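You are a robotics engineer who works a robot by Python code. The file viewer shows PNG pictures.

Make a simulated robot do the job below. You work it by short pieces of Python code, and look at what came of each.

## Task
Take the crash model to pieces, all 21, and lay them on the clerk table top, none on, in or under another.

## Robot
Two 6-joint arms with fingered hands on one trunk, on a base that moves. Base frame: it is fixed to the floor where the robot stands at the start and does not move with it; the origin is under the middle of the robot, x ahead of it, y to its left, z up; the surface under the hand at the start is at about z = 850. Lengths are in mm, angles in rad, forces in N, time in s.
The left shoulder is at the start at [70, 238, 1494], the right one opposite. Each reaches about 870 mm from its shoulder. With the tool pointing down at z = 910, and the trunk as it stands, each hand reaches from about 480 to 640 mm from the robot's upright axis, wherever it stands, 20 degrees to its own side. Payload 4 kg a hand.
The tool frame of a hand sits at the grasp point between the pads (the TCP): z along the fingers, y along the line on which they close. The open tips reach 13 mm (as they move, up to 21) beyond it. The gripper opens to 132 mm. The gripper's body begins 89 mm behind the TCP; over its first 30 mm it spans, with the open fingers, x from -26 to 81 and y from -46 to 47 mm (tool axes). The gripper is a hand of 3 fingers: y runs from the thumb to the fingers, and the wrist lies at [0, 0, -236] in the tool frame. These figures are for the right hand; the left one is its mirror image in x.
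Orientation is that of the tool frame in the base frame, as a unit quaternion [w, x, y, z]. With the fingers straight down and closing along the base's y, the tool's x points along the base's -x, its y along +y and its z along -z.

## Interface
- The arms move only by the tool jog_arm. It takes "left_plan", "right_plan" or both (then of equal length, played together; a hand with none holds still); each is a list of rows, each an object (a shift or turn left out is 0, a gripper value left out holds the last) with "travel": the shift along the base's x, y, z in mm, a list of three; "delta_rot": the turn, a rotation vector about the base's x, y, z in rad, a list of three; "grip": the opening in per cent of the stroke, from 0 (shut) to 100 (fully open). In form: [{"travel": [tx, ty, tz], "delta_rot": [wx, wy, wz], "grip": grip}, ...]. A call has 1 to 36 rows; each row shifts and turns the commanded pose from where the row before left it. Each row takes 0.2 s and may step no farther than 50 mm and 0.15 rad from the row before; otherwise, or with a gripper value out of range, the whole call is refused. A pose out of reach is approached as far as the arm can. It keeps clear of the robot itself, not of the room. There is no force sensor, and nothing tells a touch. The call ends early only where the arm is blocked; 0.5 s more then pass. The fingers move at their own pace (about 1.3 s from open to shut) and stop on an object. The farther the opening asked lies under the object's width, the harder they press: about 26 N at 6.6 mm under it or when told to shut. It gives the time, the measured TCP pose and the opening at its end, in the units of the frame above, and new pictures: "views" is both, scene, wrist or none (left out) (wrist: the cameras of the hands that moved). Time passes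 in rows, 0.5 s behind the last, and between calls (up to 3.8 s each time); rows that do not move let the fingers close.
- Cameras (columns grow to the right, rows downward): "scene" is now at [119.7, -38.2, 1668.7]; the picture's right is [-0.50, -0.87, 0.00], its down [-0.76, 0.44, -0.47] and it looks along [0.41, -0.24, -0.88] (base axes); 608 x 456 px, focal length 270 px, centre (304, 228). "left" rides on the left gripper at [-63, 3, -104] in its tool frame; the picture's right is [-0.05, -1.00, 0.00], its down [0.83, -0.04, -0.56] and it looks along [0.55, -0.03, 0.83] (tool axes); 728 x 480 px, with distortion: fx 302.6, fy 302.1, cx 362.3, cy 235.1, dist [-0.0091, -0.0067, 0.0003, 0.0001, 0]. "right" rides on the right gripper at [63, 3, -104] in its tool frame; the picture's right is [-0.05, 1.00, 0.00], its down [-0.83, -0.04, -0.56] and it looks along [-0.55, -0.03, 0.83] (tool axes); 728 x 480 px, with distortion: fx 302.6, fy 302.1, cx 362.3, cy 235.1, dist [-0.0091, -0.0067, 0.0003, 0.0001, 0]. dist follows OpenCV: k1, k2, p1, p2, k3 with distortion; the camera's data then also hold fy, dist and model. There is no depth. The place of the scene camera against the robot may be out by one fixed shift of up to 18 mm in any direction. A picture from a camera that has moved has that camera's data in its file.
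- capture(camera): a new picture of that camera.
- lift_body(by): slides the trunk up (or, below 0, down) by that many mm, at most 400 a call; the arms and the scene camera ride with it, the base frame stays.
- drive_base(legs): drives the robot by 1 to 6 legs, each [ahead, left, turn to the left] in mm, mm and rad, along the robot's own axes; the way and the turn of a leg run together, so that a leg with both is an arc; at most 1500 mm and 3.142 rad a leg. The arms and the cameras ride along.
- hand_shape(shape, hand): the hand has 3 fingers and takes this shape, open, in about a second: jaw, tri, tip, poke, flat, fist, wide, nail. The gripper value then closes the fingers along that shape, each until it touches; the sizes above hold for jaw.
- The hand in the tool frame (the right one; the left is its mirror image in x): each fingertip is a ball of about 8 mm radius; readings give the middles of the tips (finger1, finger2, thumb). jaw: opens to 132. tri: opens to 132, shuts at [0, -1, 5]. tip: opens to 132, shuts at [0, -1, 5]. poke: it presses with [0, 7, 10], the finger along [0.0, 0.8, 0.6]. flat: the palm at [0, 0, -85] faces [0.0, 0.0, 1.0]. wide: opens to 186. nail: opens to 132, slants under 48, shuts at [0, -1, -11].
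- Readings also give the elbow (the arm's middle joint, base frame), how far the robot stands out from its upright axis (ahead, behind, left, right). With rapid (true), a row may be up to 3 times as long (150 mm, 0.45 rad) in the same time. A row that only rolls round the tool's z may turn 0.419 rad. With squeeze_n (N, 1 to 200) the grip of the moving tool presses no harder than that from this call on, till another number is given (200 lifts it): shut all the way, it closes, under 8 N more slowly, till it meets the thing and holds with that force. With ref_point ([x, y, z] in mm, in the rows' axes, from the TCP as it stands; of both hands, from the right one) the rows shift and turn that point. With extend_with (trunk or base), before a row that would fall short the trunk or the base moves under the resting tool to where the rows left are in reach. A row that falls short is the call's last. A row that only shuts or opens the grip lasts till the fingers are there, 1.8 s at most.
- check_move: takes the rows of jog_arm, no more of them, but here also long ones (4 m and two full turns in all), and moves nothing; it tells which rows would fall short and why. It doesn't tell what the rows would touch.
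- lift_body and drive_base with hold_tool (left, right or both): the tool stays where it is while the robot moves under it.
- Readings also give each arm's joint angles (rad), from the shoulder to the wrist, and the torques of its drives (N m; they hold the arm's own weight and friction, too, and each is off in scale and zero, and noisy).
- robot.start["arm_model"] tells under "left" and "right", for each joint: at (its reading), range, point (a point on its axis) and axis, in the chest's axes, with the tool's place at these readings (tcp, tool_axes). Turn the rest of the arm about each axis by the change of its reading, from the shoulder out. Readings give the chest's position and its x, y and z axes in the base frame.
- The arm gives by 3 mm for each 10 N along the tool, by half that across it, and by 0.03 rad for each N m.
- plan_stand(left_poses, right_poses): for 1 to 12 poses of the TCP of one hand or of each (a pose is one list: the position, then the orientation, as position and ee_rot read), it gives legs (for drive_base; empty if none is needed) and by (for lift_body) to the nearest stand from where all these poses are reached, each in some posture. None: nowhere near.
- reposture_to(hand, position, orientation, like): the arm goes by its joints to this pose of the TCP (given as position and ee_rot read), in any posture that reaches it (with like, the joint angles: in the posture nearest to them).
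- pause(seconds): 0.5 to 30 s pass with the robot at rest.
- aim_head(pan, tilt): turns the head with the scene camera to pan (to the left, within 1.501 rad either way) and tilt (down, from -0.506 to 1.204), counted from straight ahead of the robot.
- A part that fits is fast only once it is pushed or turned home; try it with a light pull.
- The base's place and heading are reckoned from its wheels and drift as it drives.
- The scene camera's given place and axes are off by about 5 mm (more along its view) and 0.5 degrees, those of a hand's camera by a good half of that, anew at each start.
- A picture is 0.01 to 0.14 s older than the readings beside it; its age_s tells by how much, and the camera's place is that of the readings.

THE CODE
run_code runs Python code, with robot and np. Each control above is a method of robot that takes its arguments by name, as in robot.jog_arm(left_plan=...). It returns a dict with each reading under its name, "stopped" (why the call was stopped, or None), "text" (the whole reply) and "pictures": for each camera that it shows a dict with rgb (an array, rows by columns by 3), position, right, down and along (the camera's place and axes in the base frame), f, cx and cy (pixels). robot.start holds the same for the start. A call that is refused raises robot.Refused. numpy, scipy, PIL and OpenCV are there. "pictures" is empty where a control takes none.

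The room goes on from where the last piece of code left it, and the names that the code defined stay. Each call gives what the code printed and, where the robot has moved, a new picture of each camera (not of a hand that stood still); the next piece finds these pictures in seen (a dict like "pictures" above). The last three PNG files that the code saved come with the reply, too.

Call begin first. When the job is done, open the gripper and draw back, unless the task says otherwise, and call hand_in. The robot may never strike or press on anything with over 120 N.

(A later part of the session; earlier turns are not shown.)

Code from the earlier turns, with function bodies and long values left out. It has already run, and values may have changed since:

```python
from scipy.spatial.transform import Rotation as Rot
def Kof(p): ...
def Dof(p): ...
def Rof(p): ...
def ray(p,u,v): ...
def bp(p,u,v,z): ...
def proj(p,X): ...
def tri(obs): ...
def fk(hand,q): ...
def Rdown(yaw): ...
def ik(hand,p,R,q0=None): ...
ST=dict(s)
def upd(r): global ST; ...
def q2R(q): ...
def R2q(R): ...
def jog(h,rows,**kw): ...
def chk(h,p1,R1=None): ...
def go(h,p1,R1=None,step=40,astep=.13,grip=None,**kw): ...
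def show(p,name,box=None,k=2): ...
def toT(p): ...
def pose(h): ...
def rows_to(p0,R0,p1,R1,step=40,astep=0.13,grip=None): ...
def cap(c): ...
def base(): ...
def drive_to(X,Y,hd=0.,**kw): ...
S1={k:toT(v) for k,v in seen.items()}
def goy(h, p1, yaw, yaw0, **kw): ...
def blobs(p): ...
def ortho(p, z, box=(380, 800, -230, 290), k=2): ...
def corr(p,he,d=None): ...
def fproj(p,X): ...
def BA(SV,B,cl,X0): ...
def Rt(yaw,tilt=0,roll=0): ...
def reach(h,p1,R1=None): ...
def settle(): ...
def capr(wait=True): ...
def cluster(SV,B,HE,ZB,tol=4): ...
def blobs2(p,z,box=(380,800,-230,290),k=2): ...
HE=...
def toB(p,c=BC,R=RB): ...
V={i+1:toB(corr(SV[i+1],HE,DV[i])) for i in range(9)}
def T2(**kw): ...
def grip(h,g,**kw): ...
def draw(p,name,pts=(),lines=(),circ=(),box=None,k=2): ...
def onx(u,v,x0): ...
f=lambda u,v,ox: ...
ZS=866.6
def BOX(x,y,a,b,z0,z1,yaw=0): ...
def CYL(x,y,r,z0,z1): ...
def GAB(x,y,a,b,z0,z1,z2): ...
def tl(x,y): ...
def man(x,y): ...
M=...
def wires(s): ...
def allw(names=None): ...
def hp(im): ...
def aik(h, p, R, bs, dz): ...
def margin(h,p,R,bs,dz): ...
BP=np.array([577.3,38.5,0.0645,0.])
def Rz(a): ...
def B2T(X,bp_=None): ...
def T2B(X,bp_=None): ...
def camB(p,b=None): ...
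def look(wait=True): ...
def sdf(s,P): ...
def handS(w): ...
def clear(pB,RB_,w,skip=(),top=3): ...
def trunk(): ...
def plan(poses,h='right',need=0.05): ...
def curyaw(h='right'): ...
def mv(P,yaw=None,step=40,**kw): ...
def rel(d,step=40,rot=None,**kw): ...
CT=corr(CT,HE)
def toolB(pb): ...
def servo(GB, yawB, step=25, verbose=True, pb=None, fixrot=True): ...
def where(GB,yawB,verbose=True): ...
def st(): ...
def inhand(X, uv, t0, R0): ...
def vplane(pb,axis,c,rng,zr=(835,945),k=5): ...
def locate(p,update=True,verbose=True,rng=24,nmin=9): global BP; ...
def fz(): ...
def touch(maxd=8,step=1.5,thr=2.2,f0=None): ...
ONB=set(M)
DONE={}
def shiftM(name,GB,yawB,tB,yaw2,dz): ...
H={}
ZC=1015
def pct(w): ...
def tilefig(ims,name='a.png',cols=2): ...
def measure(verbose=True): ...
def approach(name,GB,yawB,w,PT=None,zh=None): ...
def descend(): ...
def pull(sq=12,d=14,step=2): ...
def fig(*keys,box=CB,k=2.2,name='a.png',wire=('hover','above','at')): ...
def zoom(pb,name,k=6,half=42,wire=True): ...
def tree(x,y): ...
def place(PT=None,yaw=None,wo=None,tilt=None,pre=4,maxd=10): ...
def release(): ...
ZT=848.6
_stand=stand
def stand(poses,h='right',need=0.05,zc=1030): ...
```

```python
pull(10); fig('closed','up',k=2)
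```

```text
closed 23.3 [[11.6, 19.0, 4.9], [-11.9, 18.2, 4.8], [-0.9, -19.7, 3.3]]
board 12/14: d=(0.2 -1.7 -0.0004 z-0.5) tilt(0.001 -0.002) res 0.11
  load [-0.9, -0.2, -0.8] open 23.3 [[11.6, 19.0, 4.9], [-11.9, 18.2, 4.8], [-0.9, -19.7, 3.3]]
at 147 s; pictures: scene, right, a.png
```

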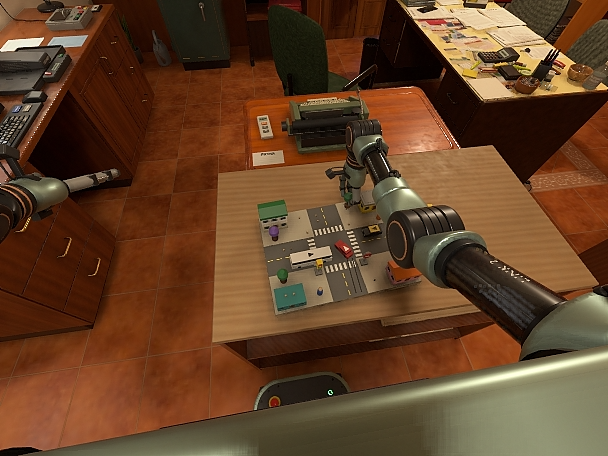

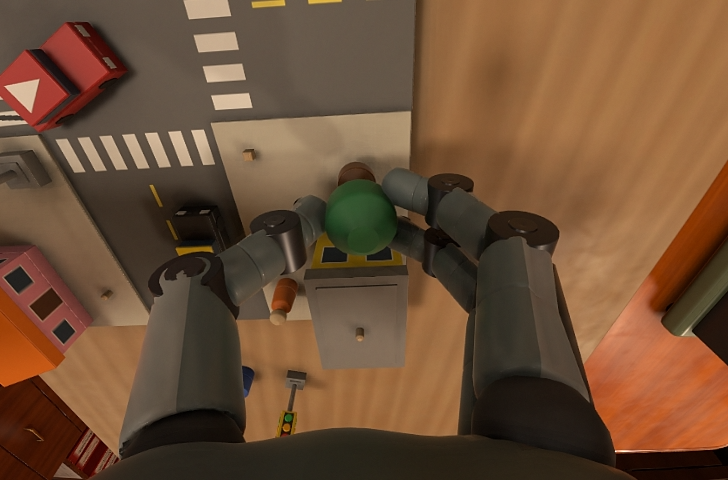

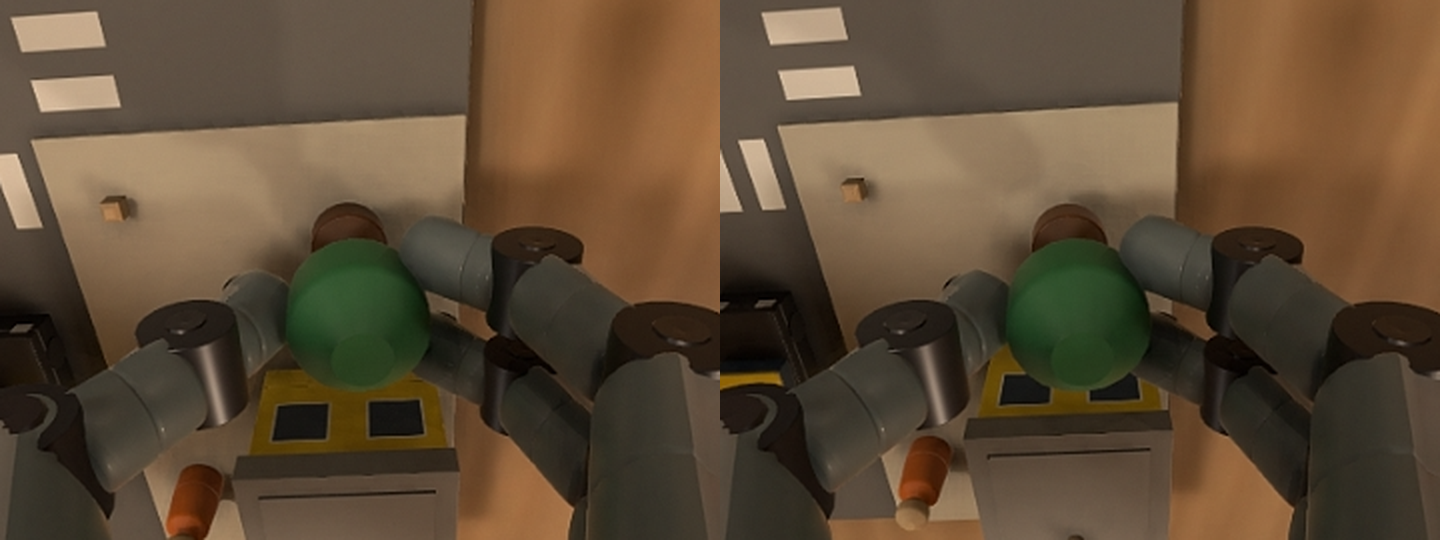

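```python
if place(yaw=-np.pi,tilt=[-0.045,0,0]): release(); fig('over','down','open','after',wire=('after',),k=1.6)
```

```text
place clear [('tank', 42.5), ('tank', 52.0), ('oroof', 58.4)]
  over, open 22.6
  expect 895.0
  touch [(899.3, 0.0), (896.8, 0.0), (896.5, 0.6), (894.3, 0.7), (894.2, 1.3), (893.8, 3.1)]
done 3 tree1
at 166 s; pictures: scene, right, a.png
```

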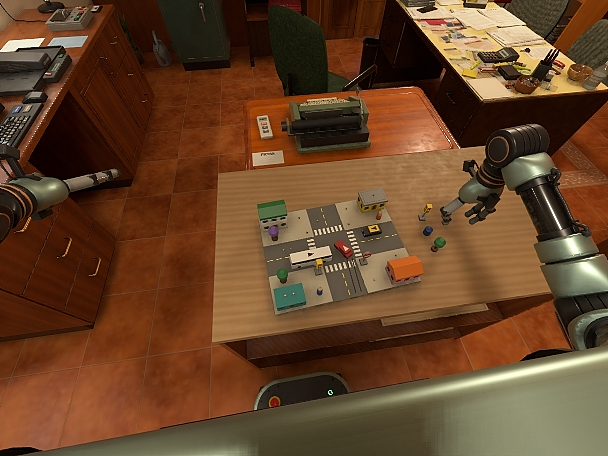

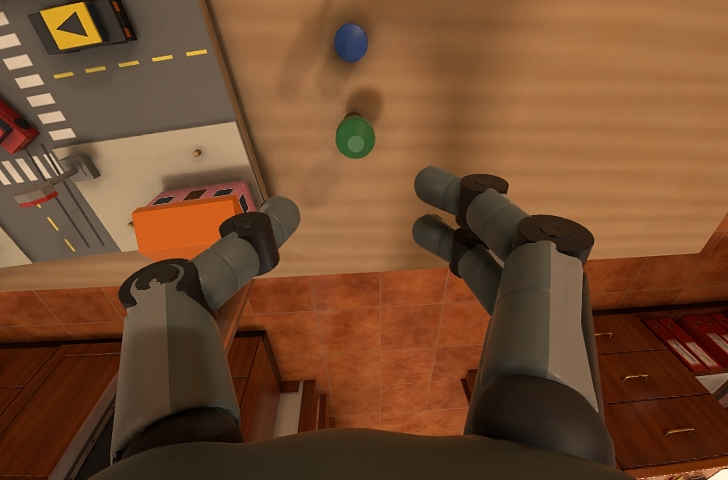

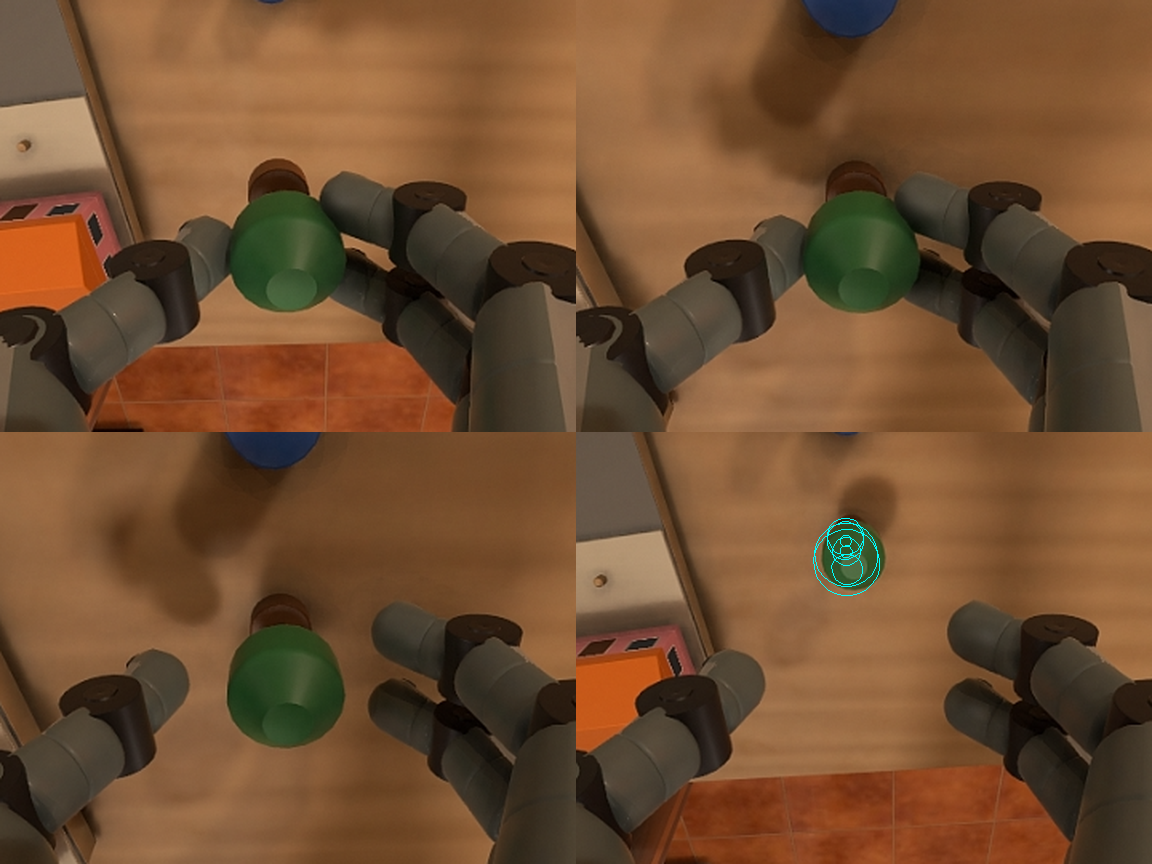

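```python
approach('stop',[-70.3,-68,922.5],-np.pi/2,32,PT=(470,-270))
descend(); fig('hover','above','at',k=1.8)
```

```text
clear [('red', 29.4), ('red', 42.1), ('oroof', 48.8), ('oroof', 66.2)] own 11.9
stand 70 197 0 margin 0.11
trunk -2 tcp [ 630.3 -133.1 1028.2]
board 20/21: d=(-2.7 -1.1 -0.0015 z-0.0) tilt(-0.001 0.002) res 0.11
  above True [ 0.4 -0.4 -1.2]
  at True [-0.3 -0.2  0.7]
at 176 s; pictures: scene, right, left, a.png
```

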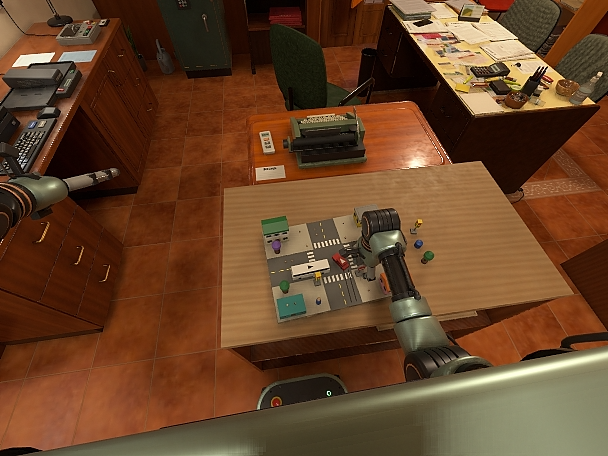

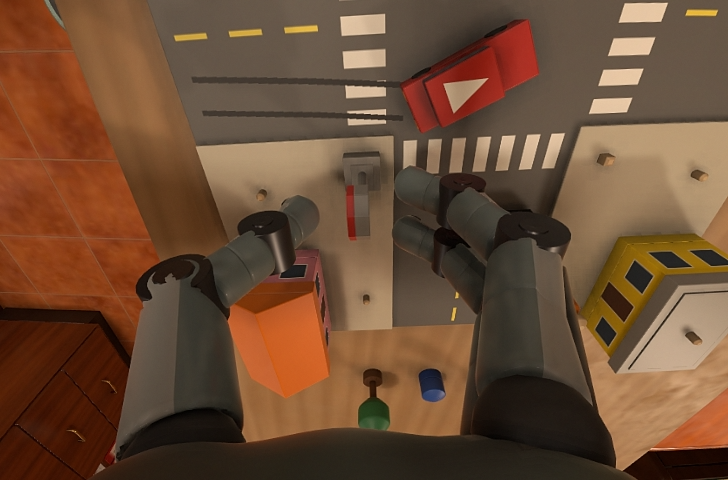

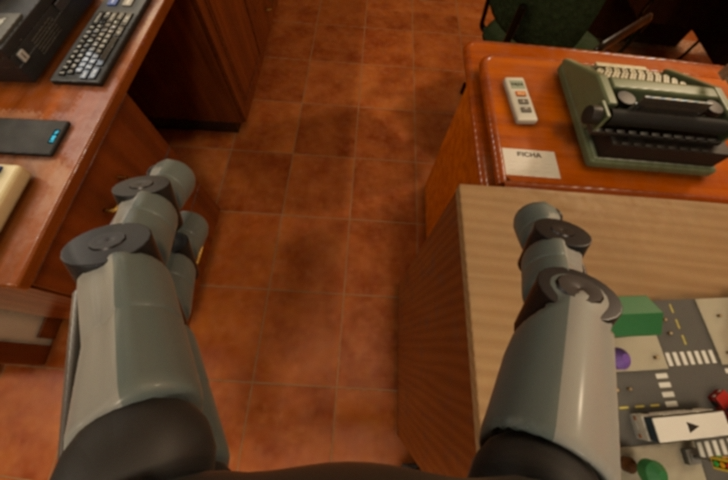

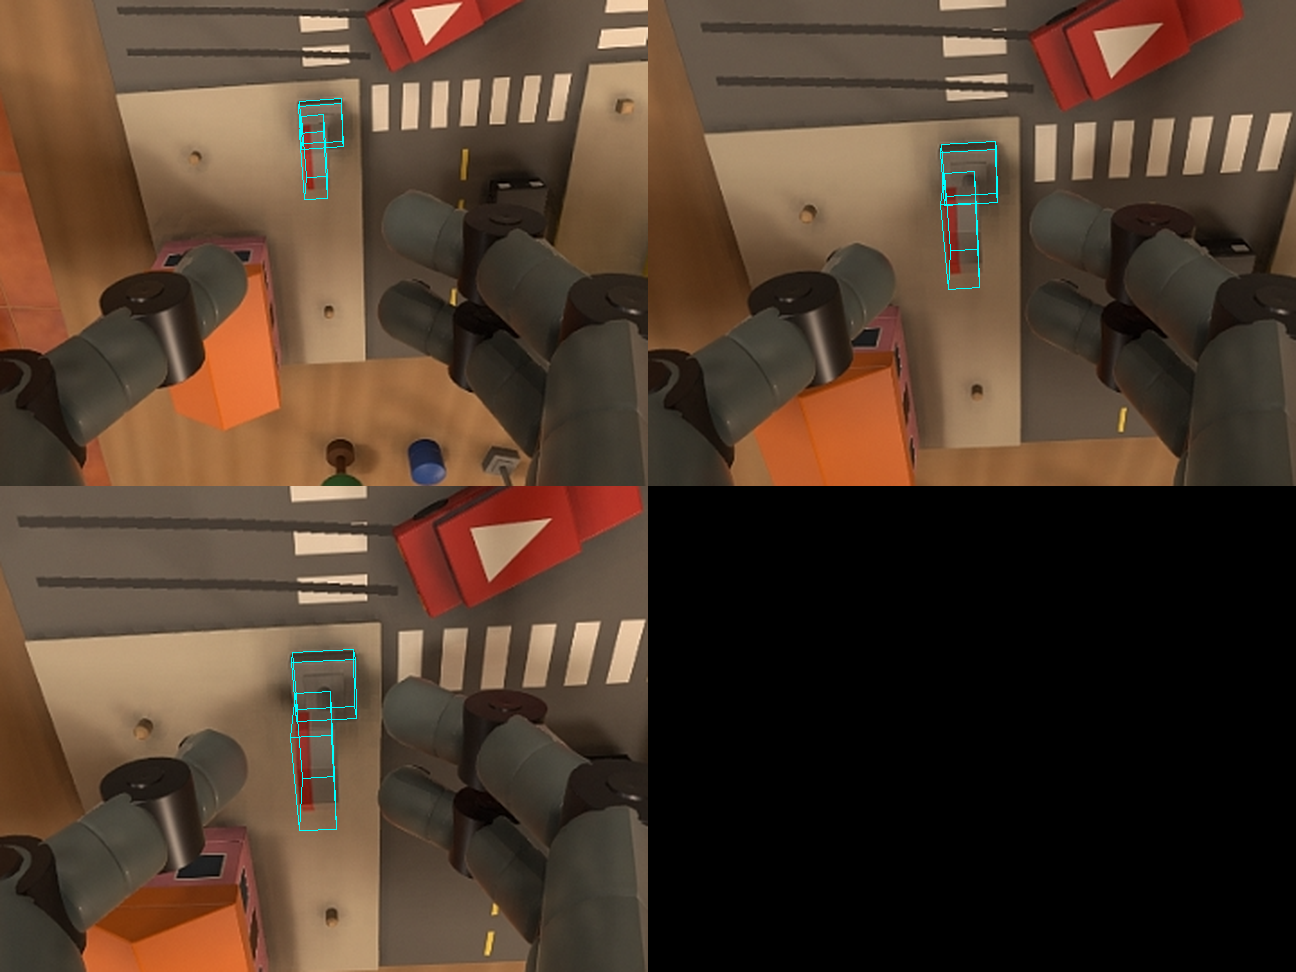

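```python
pull(8); fig('closed','up',k=3,box=(240,100,500,300))
```

```text
closed 6.2 [[12.4, 9.7, 5.0], [-12.2, 12.3, 4.9], [-0.1, -10.8, 3.7]]
board 18/18: d=(0.1 -2.2 0.0002 z0.5) tilt(-0.002 0.000) res 0.13
  load [-0.5, -0.4, 0.2] open 6.2 [[12.4, 9.7, 5.0], [-12.2, 12.3, 4.9], [-0.1, -10.8, 3.7]]
at 181 s; pictures: scene, right, a.png
```

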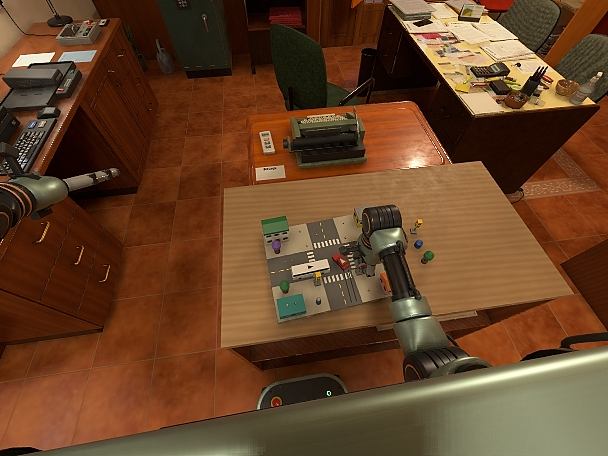

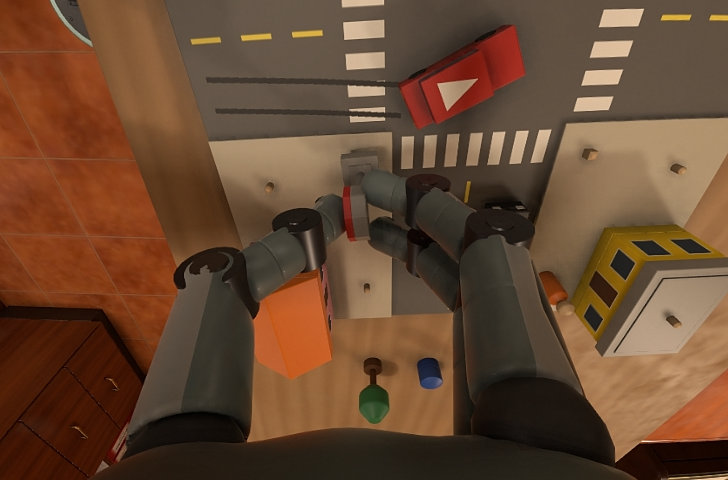

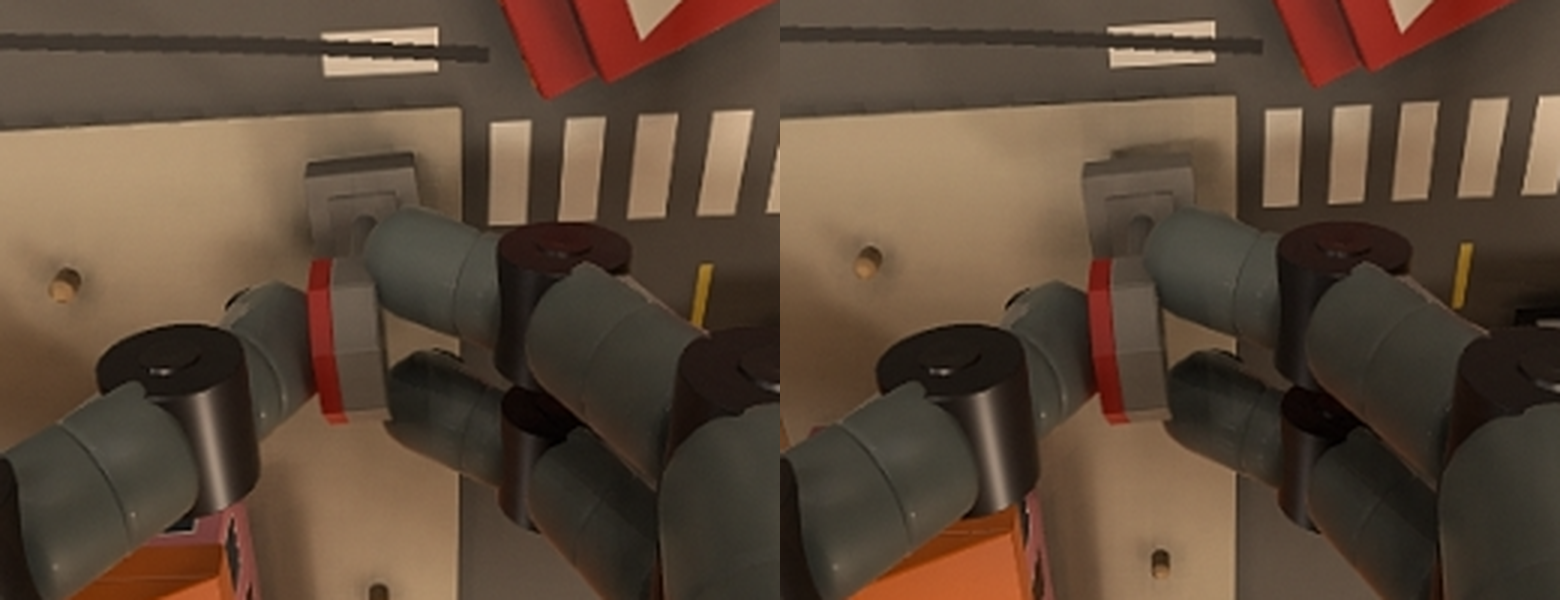

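```python
if place(yaw=-np.pi): release(); fig('over','down','open','after',wire=('after',),k=1.5,name='b.png')
for y in(0,-np.pi/2,-np.pi,-4.4): print(y,clear([70.5,-170.5,886],Rt(y),34,skip=['oman']))
tilefig([zoom(H['after'],'oman',5) if False else zoom(V[i],'oman',6,30) for i in(1,2,9,5)]+[zoom(V[i],'bman',6,30) for i in(1,3,9,6)],cols=4)
```

```text
place clear [('tree1', 28.4), ('tree1', 33.7), ('tree1', 46.4)]
  over, open 6.2
  expect 905.2
  touch [(908.3, 0.6), (908.0, 1.1), (906.1, 0.9), (904.2, 0.7), (904.0, 1.5), (904.2, 5.3)]
done 4 stop
0 [('flat', 5.5), ('yellow', 8.5), ('taxi', 13.3)]
-1.5707963267948966 [('flat', -15.5), ('yellow', -15.0), ('taxi', 5.2)]
-3.141592653589793 [('flat', 8.3), ('yellow', 9.5), ('taxi', 25.3)]
-4.4 [('flat', -15.5), ('yellow', -13.2), ('taxi', 1.6)]
at 199 s; pictures: scene, right, b.png, a.png
```

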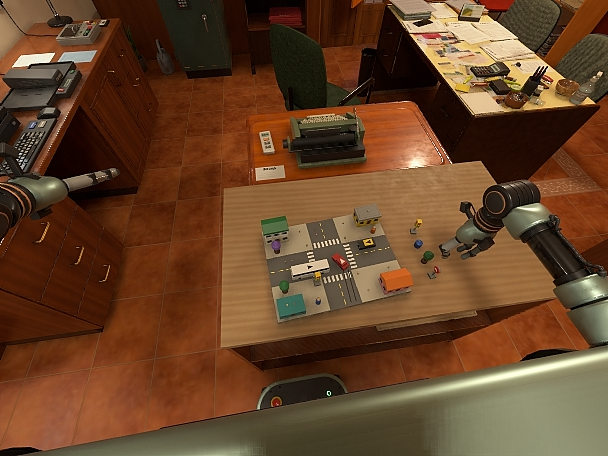

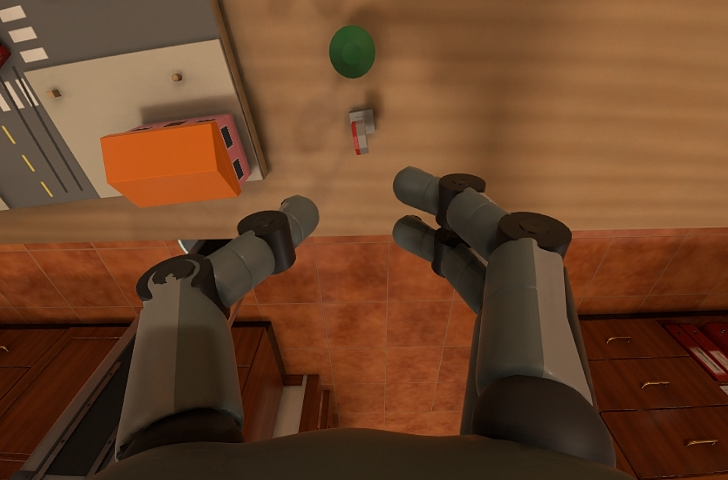

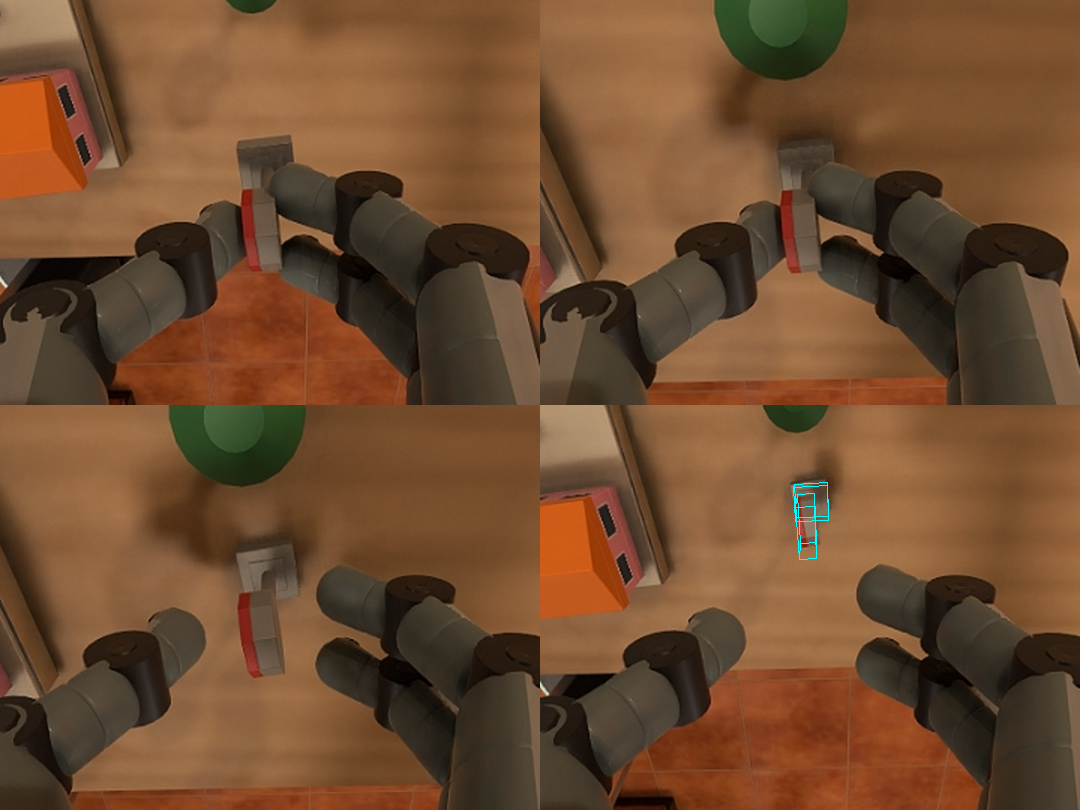

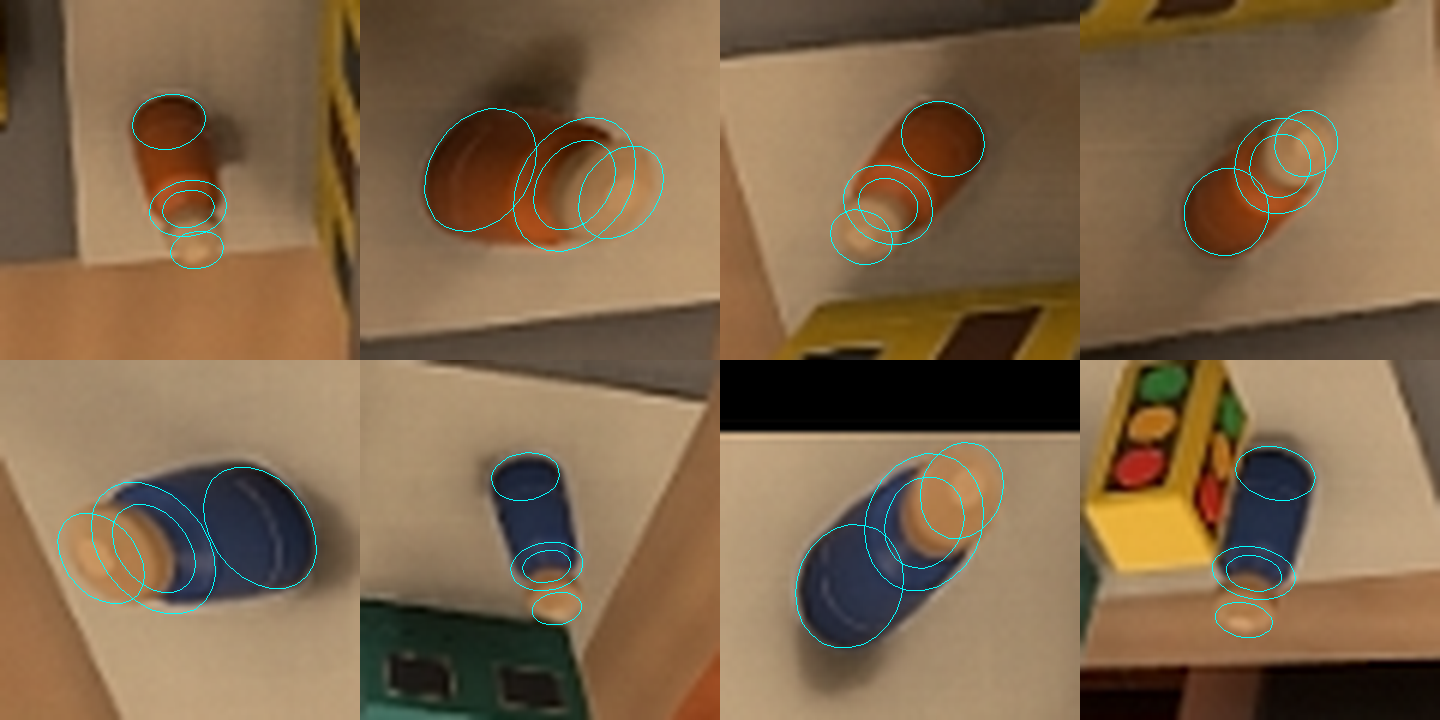

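```python
r=upd(robot.aim_head(pan=-1.1,tilt=0.9)); sc=toT(r['pictures']['scene']); show(sc,'a.png',None,2)
r=upd(robot.aim_head(pan=-0.3,tilt=1.0)); sc2=toT(r['pictures']['scene'])
print(base(),ST['stands out'])
```

```text
[ 70.2 196.7  -0. ] [618.0, 243.0, 585.0, 543.0]
at 202 s; pictures: scene, a.png
```

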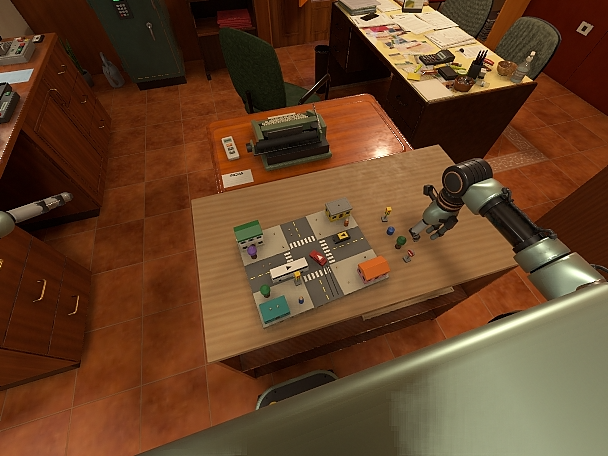

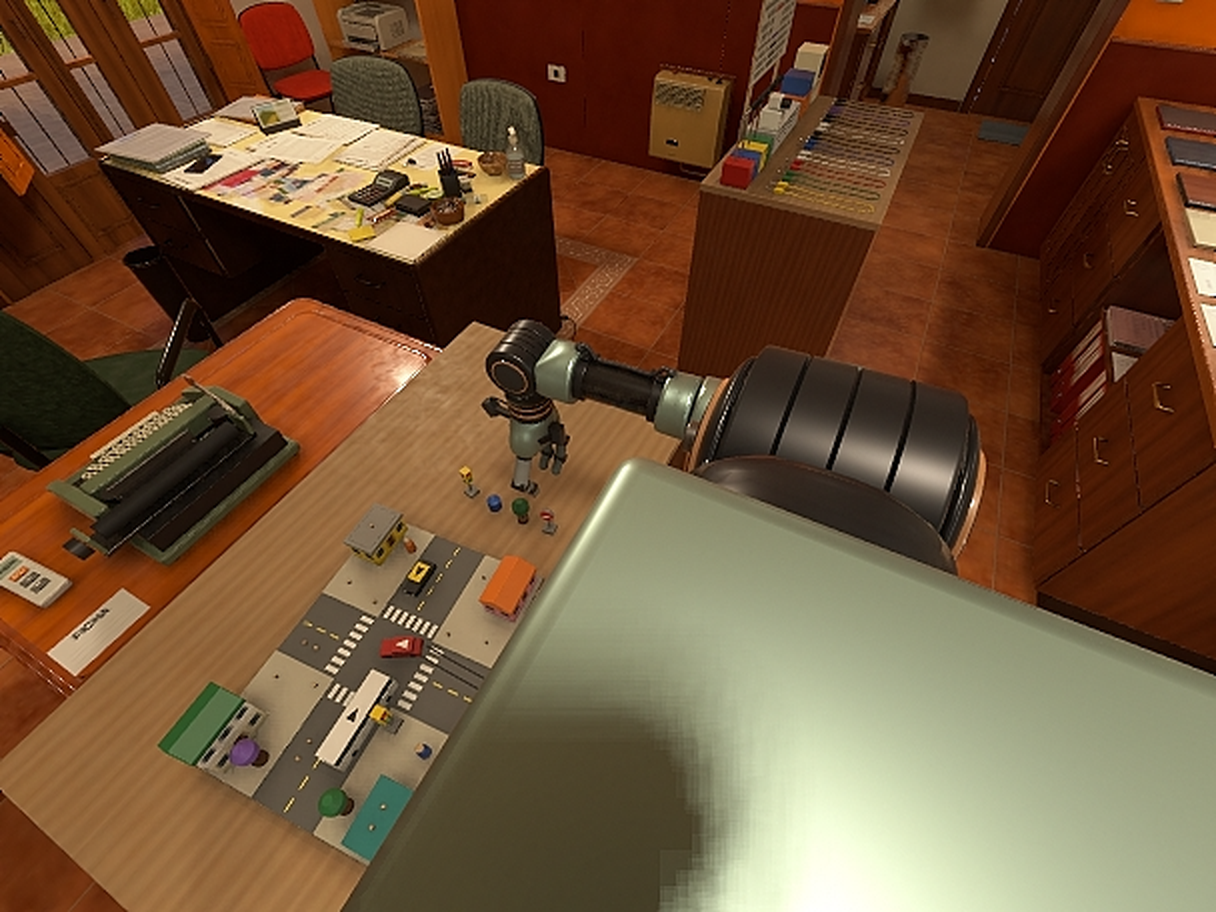

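```python
print('counter',bp(sc,340,186,0),bp(sc,418,176,0),'cabinet behind',bp(sc,518,290,0),bp(sc,520,130,0))
print('table far right',bp(sc,236,161,850),bp(sc2,439,144,850))
o=locate(corr(toT(seen['scene']),np.zeros(6)),update=False,verbose=False) if False else None
print('near right', B2T(bp(H['after'],600,230,849)), bp(corr(S1['right'],HE),30,0,849),bp(corr(S1['right'],HE),125,205,849))
def stand(poses,h='right',need=0.05,zc=1030):
    b=base(); z0=trunk()
    if min(margin(h,p,R,b[:2],z0) for p,R in poses)>0.055: return
    c,X,Y,dz,m=plan(poses,h,need); d=dz-z0
    if np.hypot(X-b[0],Y-b[1])<=3 and abs(d)<=5: return
    print('stand',X,round(Y),round(dz),'margin',round(m,2))
    p=pose('right')[0]; assert p[2]>zc-45,'raise the hand first'
    cand=[(min(margin(h,[b[0]+x,b[1]+y,zc],Rt(0),b[:2],z) for z in(z0,dz)),x,y) for x in range(480,661,20) for y in range(-560,-199,20)]
    good=[c for c in cand if c[0]>0.07] or [max(cand)]
    mm,x,y=min(good,key=lambda c:np.hypot(b[0]+c[1]-p[0],b[1]+c[2]-p[1]))
    mv([b[0]+x,b[1]+y,zc])
    if abs(d)>5: upd(robot.lift_body(by=float(min(d,-trunk()) if d>0 else d),hold_tool='right'))
    if np.hypot(X-b[0],Y-b[1])>3: drive_to(X,Y)
    print('trunk',round(trunk()),'tcp',pose('right')[0])
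M['flat']=[BOX(126.7,-162,28,41,901,916.3),CYL(126.7,-162,2.5,916,923)]
M['yellow']=[BOX(126.7,-162,26,39,ZS,901)]
approach('flat',[126.7,-162,914],-np.pi,104)
fig('hover','above',box=(132,0,592,300),k=2)
```

```text
counter [  689.5 -1654.6     0. ] [   88.1 -2112.      0. ] cabinet behind [ -761.6 -1248.1     0. ] [ -762.1 -3410.1     0. ]
table far right [ 943.3 -694.1  850. ] [ 943.8 -701.1  850. ]
near right [ 350.1 -525.   849.5] [ 373.2 -687.1  849. ] [ 595.7 -697.   849. ]
clear [('yellow', 14.7), ('yellow', 23.4), ('yellow', 35.6), ('yellow', 63.3)] own 11.2
stand 70 197 -140 margin 0.1
trunk -138 tcp [ 550.  -323.8 1029.8]
Traceback (most recent call last):
  File "code42", line 22, in <module>
    approach('flat',[126.7,-162,914],-np.pi,104)
    ~~~~~~~~^^^^^^^^^^^^^^^^^^^^^^^^^^^^^^^^^^^^
  File "code31", line 34, in approach
    mv(np.r_[B2T(GB)[:2],zh],yawB+BP[2],grip=pct(w))
    ~~^^^^^^^^^^^^^^^^^^^^^^^^^^^^^^^^^^^^^^^^^^^^^^
  File "code21", line 14, in mv
    if 'every row is in reach' not in t: raise RuntimeError(t.split('\n')[0])
                                         ^^^^^^^^^^^^^^^^^^^^^^^^^^^^^^^^^^^^
RuntimeError: right hand would fall short: row 2, 3 (row 2: joint 5 at its end (1 is at the shoulder); short by 10.0 mm and 0.0 rad; another posture of the arm reaches the last pose; with extend_with the robot looks for a place from which the rows are in reach)
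at 206 s; pictures: scene, right, left
```

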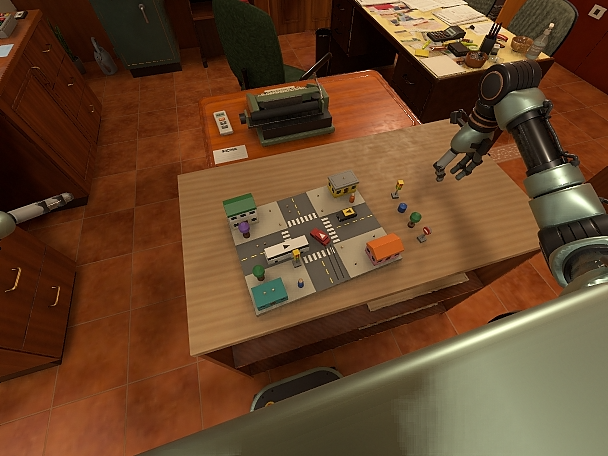

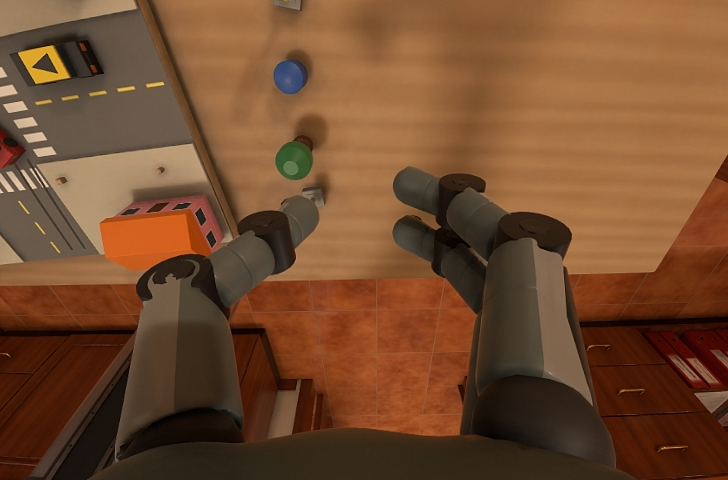

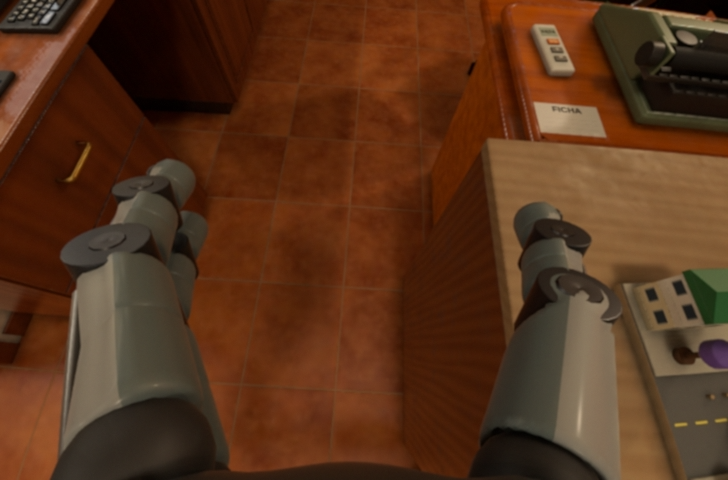

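```python
def pathm(pts):
    b=base()[:2]; z=trunk(); m=9
    for a,c in zip(pts[:-1],pts[1:]):
        for t in np.linspace(0.1,1,8): m=min(m,margin('right',a+(c-a)*t,Rt(0),b,z))
    return m
def mv(P,yaw=None,step=40,**kw):
    y0=curyaw(); yaw=y0 if yaw is None else yaw; P=np.array(P,float); p0,R0=pose('right')
    mid=(p0+P)/2; m0=min(pathm([P,P]),0.04)
    if pathm([p0,P])<m0-0.01:
        c=[(min(pathm([p0,mid+[dx,dy,0],P]),m0)-1e-5*np.hypot(dx,dy),dx,dy) for dx in range(-20,161,15) for dy in range(-160,41,20)]
        _,dx,dy=max(c); mid=mid+[dx,dy,0]
    rows=rows_to(p0,R0,mid,Rt((y0+yaw)/2),step,.14)+rows_to(mid,Rt((y0+yaw)/2),P,Rt(yaw),step,.14)
    if 'grip' in kw: rows[0]['grip']=float(kw.pop('grip'))
    t=robot.check_move(right_plan=rows[:36])['text']
    if 'every row is in reach' not in t: raise RuntimeError(t.split('\n')[0])
    r=jog('right',rows,**kw)
    if r.get('stopped'): raise RuntimeError('stopped')
    e=P-pose('right')[0]
    if np.linalg.norm(e)>5: print('mv err',e)
    return r
approach('flat',[126.7,-162,914],-np.pi,104)
fig('hover','above',box=(132,0,592,300),k=2)
```

```text
clear [('yellow', 14.7), ('yellow', 23.4), ('yellow', 35.6), ('yellow', 63.3)] own 11.2
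board 32/32: d=(1.4 2.6 -0.0003 z-0.1) tilt(0.001 -0.001) res 0.08
  above True [-0.8  0.2 -1.8]
at 211 s; pictures: scene, right, a.png
```

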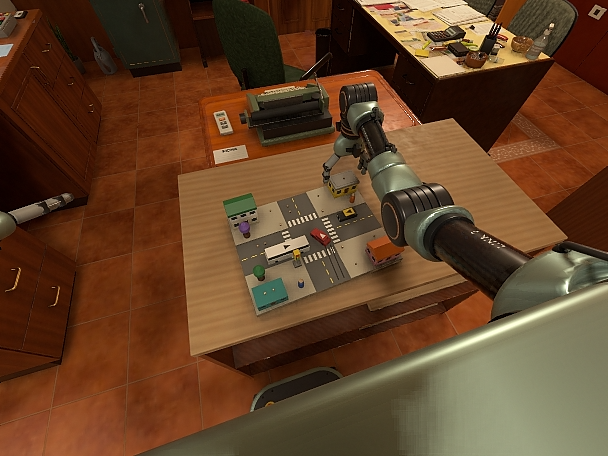

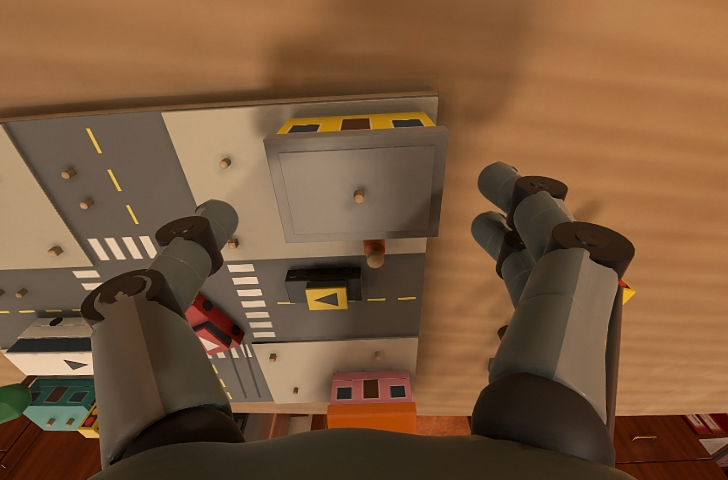

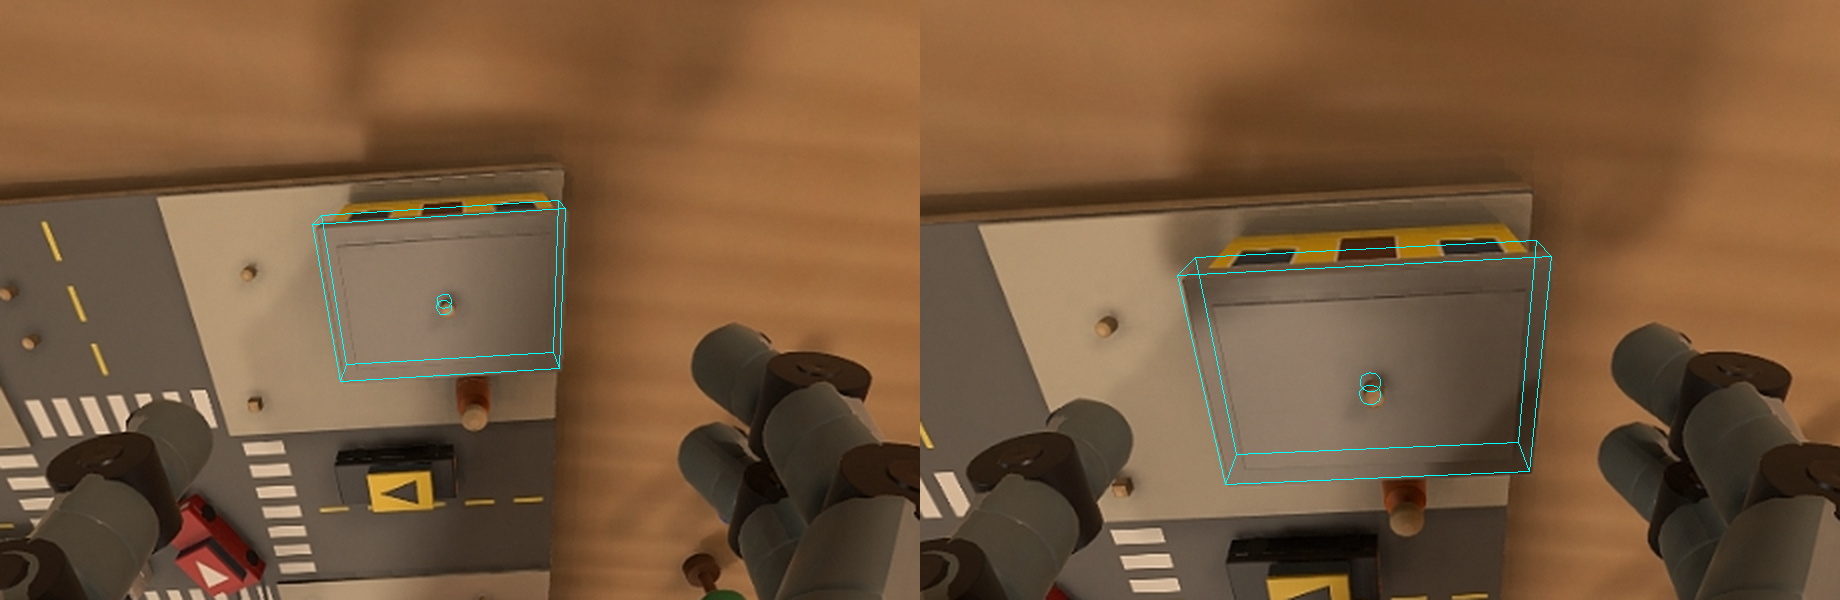

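```python
ims=[vplane(V[1],'y',-121,(85,170),(860,930),5),vplane(V[1],'y',-123,(85,170),(860,930),5),vplane(V[8],'x',98.7,(-200,-115),(860,930),5),vplane(V[8],'x',100.7,(-200,-115),(860,930),5)]
ims2=[vplane(V[1],'y',-120,(-170,-85),(860,930),5),vplane(V[6],'x',-101,(-205,-120),(860,930),5),vplane(V[3],'y',123.5,(85,170),(860,930),5),vplane(V[3],'y',120.5,(85,170),(895,965),5)]
tilefig(ims+ims2,cols=4)
```

```text
at 211 s; pictures: a.png
```

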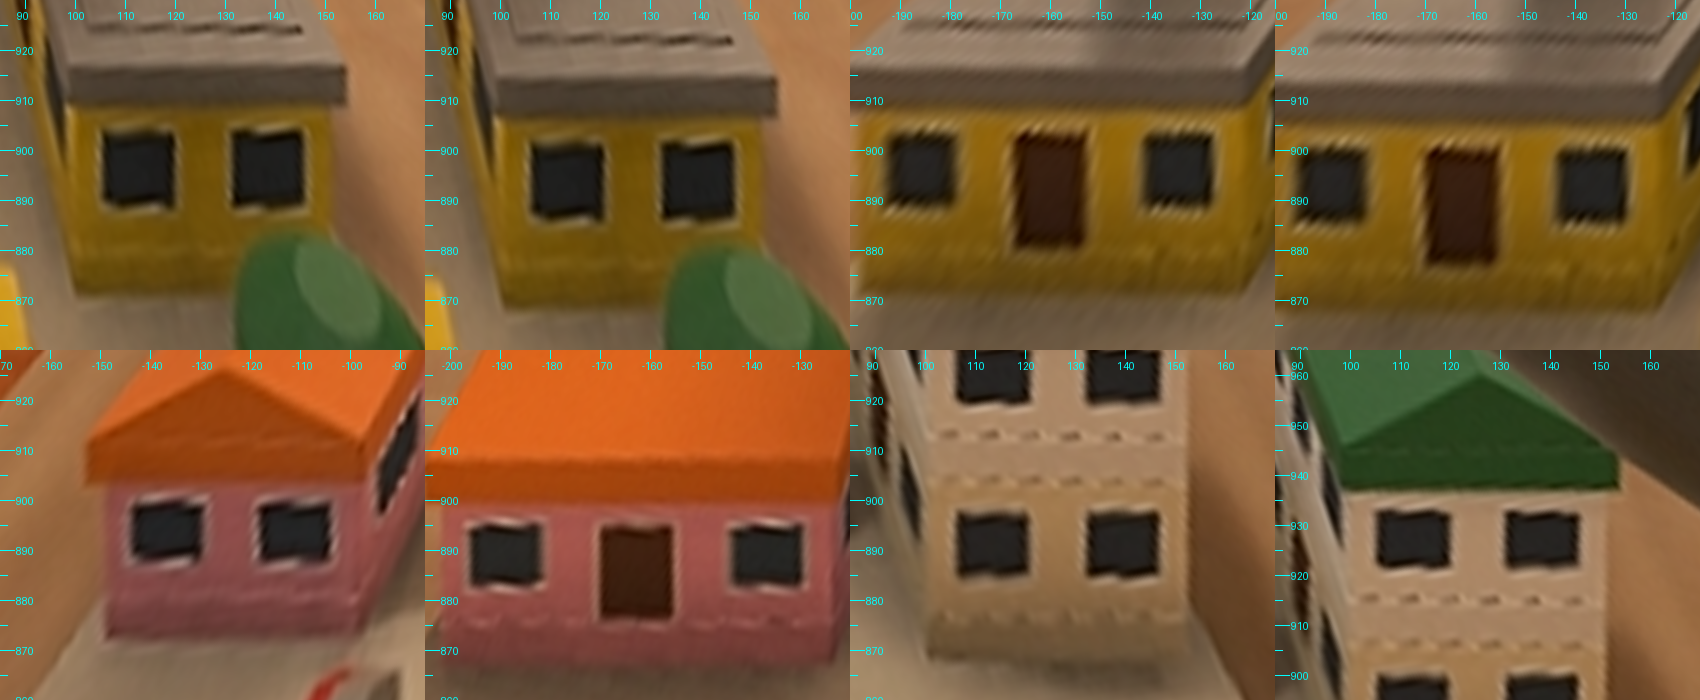

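```python
M['flat']=[BOX(126.5,-162,28,41,909,917),CYL(126.5,-162,2.5,916,924)]
M['yellow']=[BOX(126.5,-162,26,39,ZS,909)]
M['oroof']=[GAB(-126.5,-162,28,41,902,910,925)]; M['pink']=[BOX(-126.5,-162,26,39,ZS,902)]
M['groof']=[GAB(126.5,162,28,41,937,945,960)]; M['gup']=[BOX(126.5,162,26,39,902,937)]; M['glow']=[BOX(126.5,162,26,39,ZS,902)]; M['teal']=[BOX(-126.5,162,26,39,ZS,902)]
H['GB']=np.array([126.5,-162,918.3])
descend(); rel([0,0,0],rot=pose('right')[1]@np.array([-0.022,0,0])); pull(12,d=16); fig('at','closed','up',box=(132,60,592,330),k=1.8)
```

```text
at True [-1.1  0.3  1. ]
  closed 75.8 [[11.7, 44.5, 5.1], [-13.3, 45.1, 5.0], [-0.6, -49.2, 3.9]]
board 20/20: d=(-0.6 -1.2 -0.0001 z1.7) tilt(0.000 0.001) res 0.10
  load [0.8, 1.0, 0.8] open 75.8 [[11.7, 44.5, 5.1], [-13.3, 45.1, 5.0], [-0.6, -49.2, 3.9]]
at 218 s; pictures: scene, right, a.png
```

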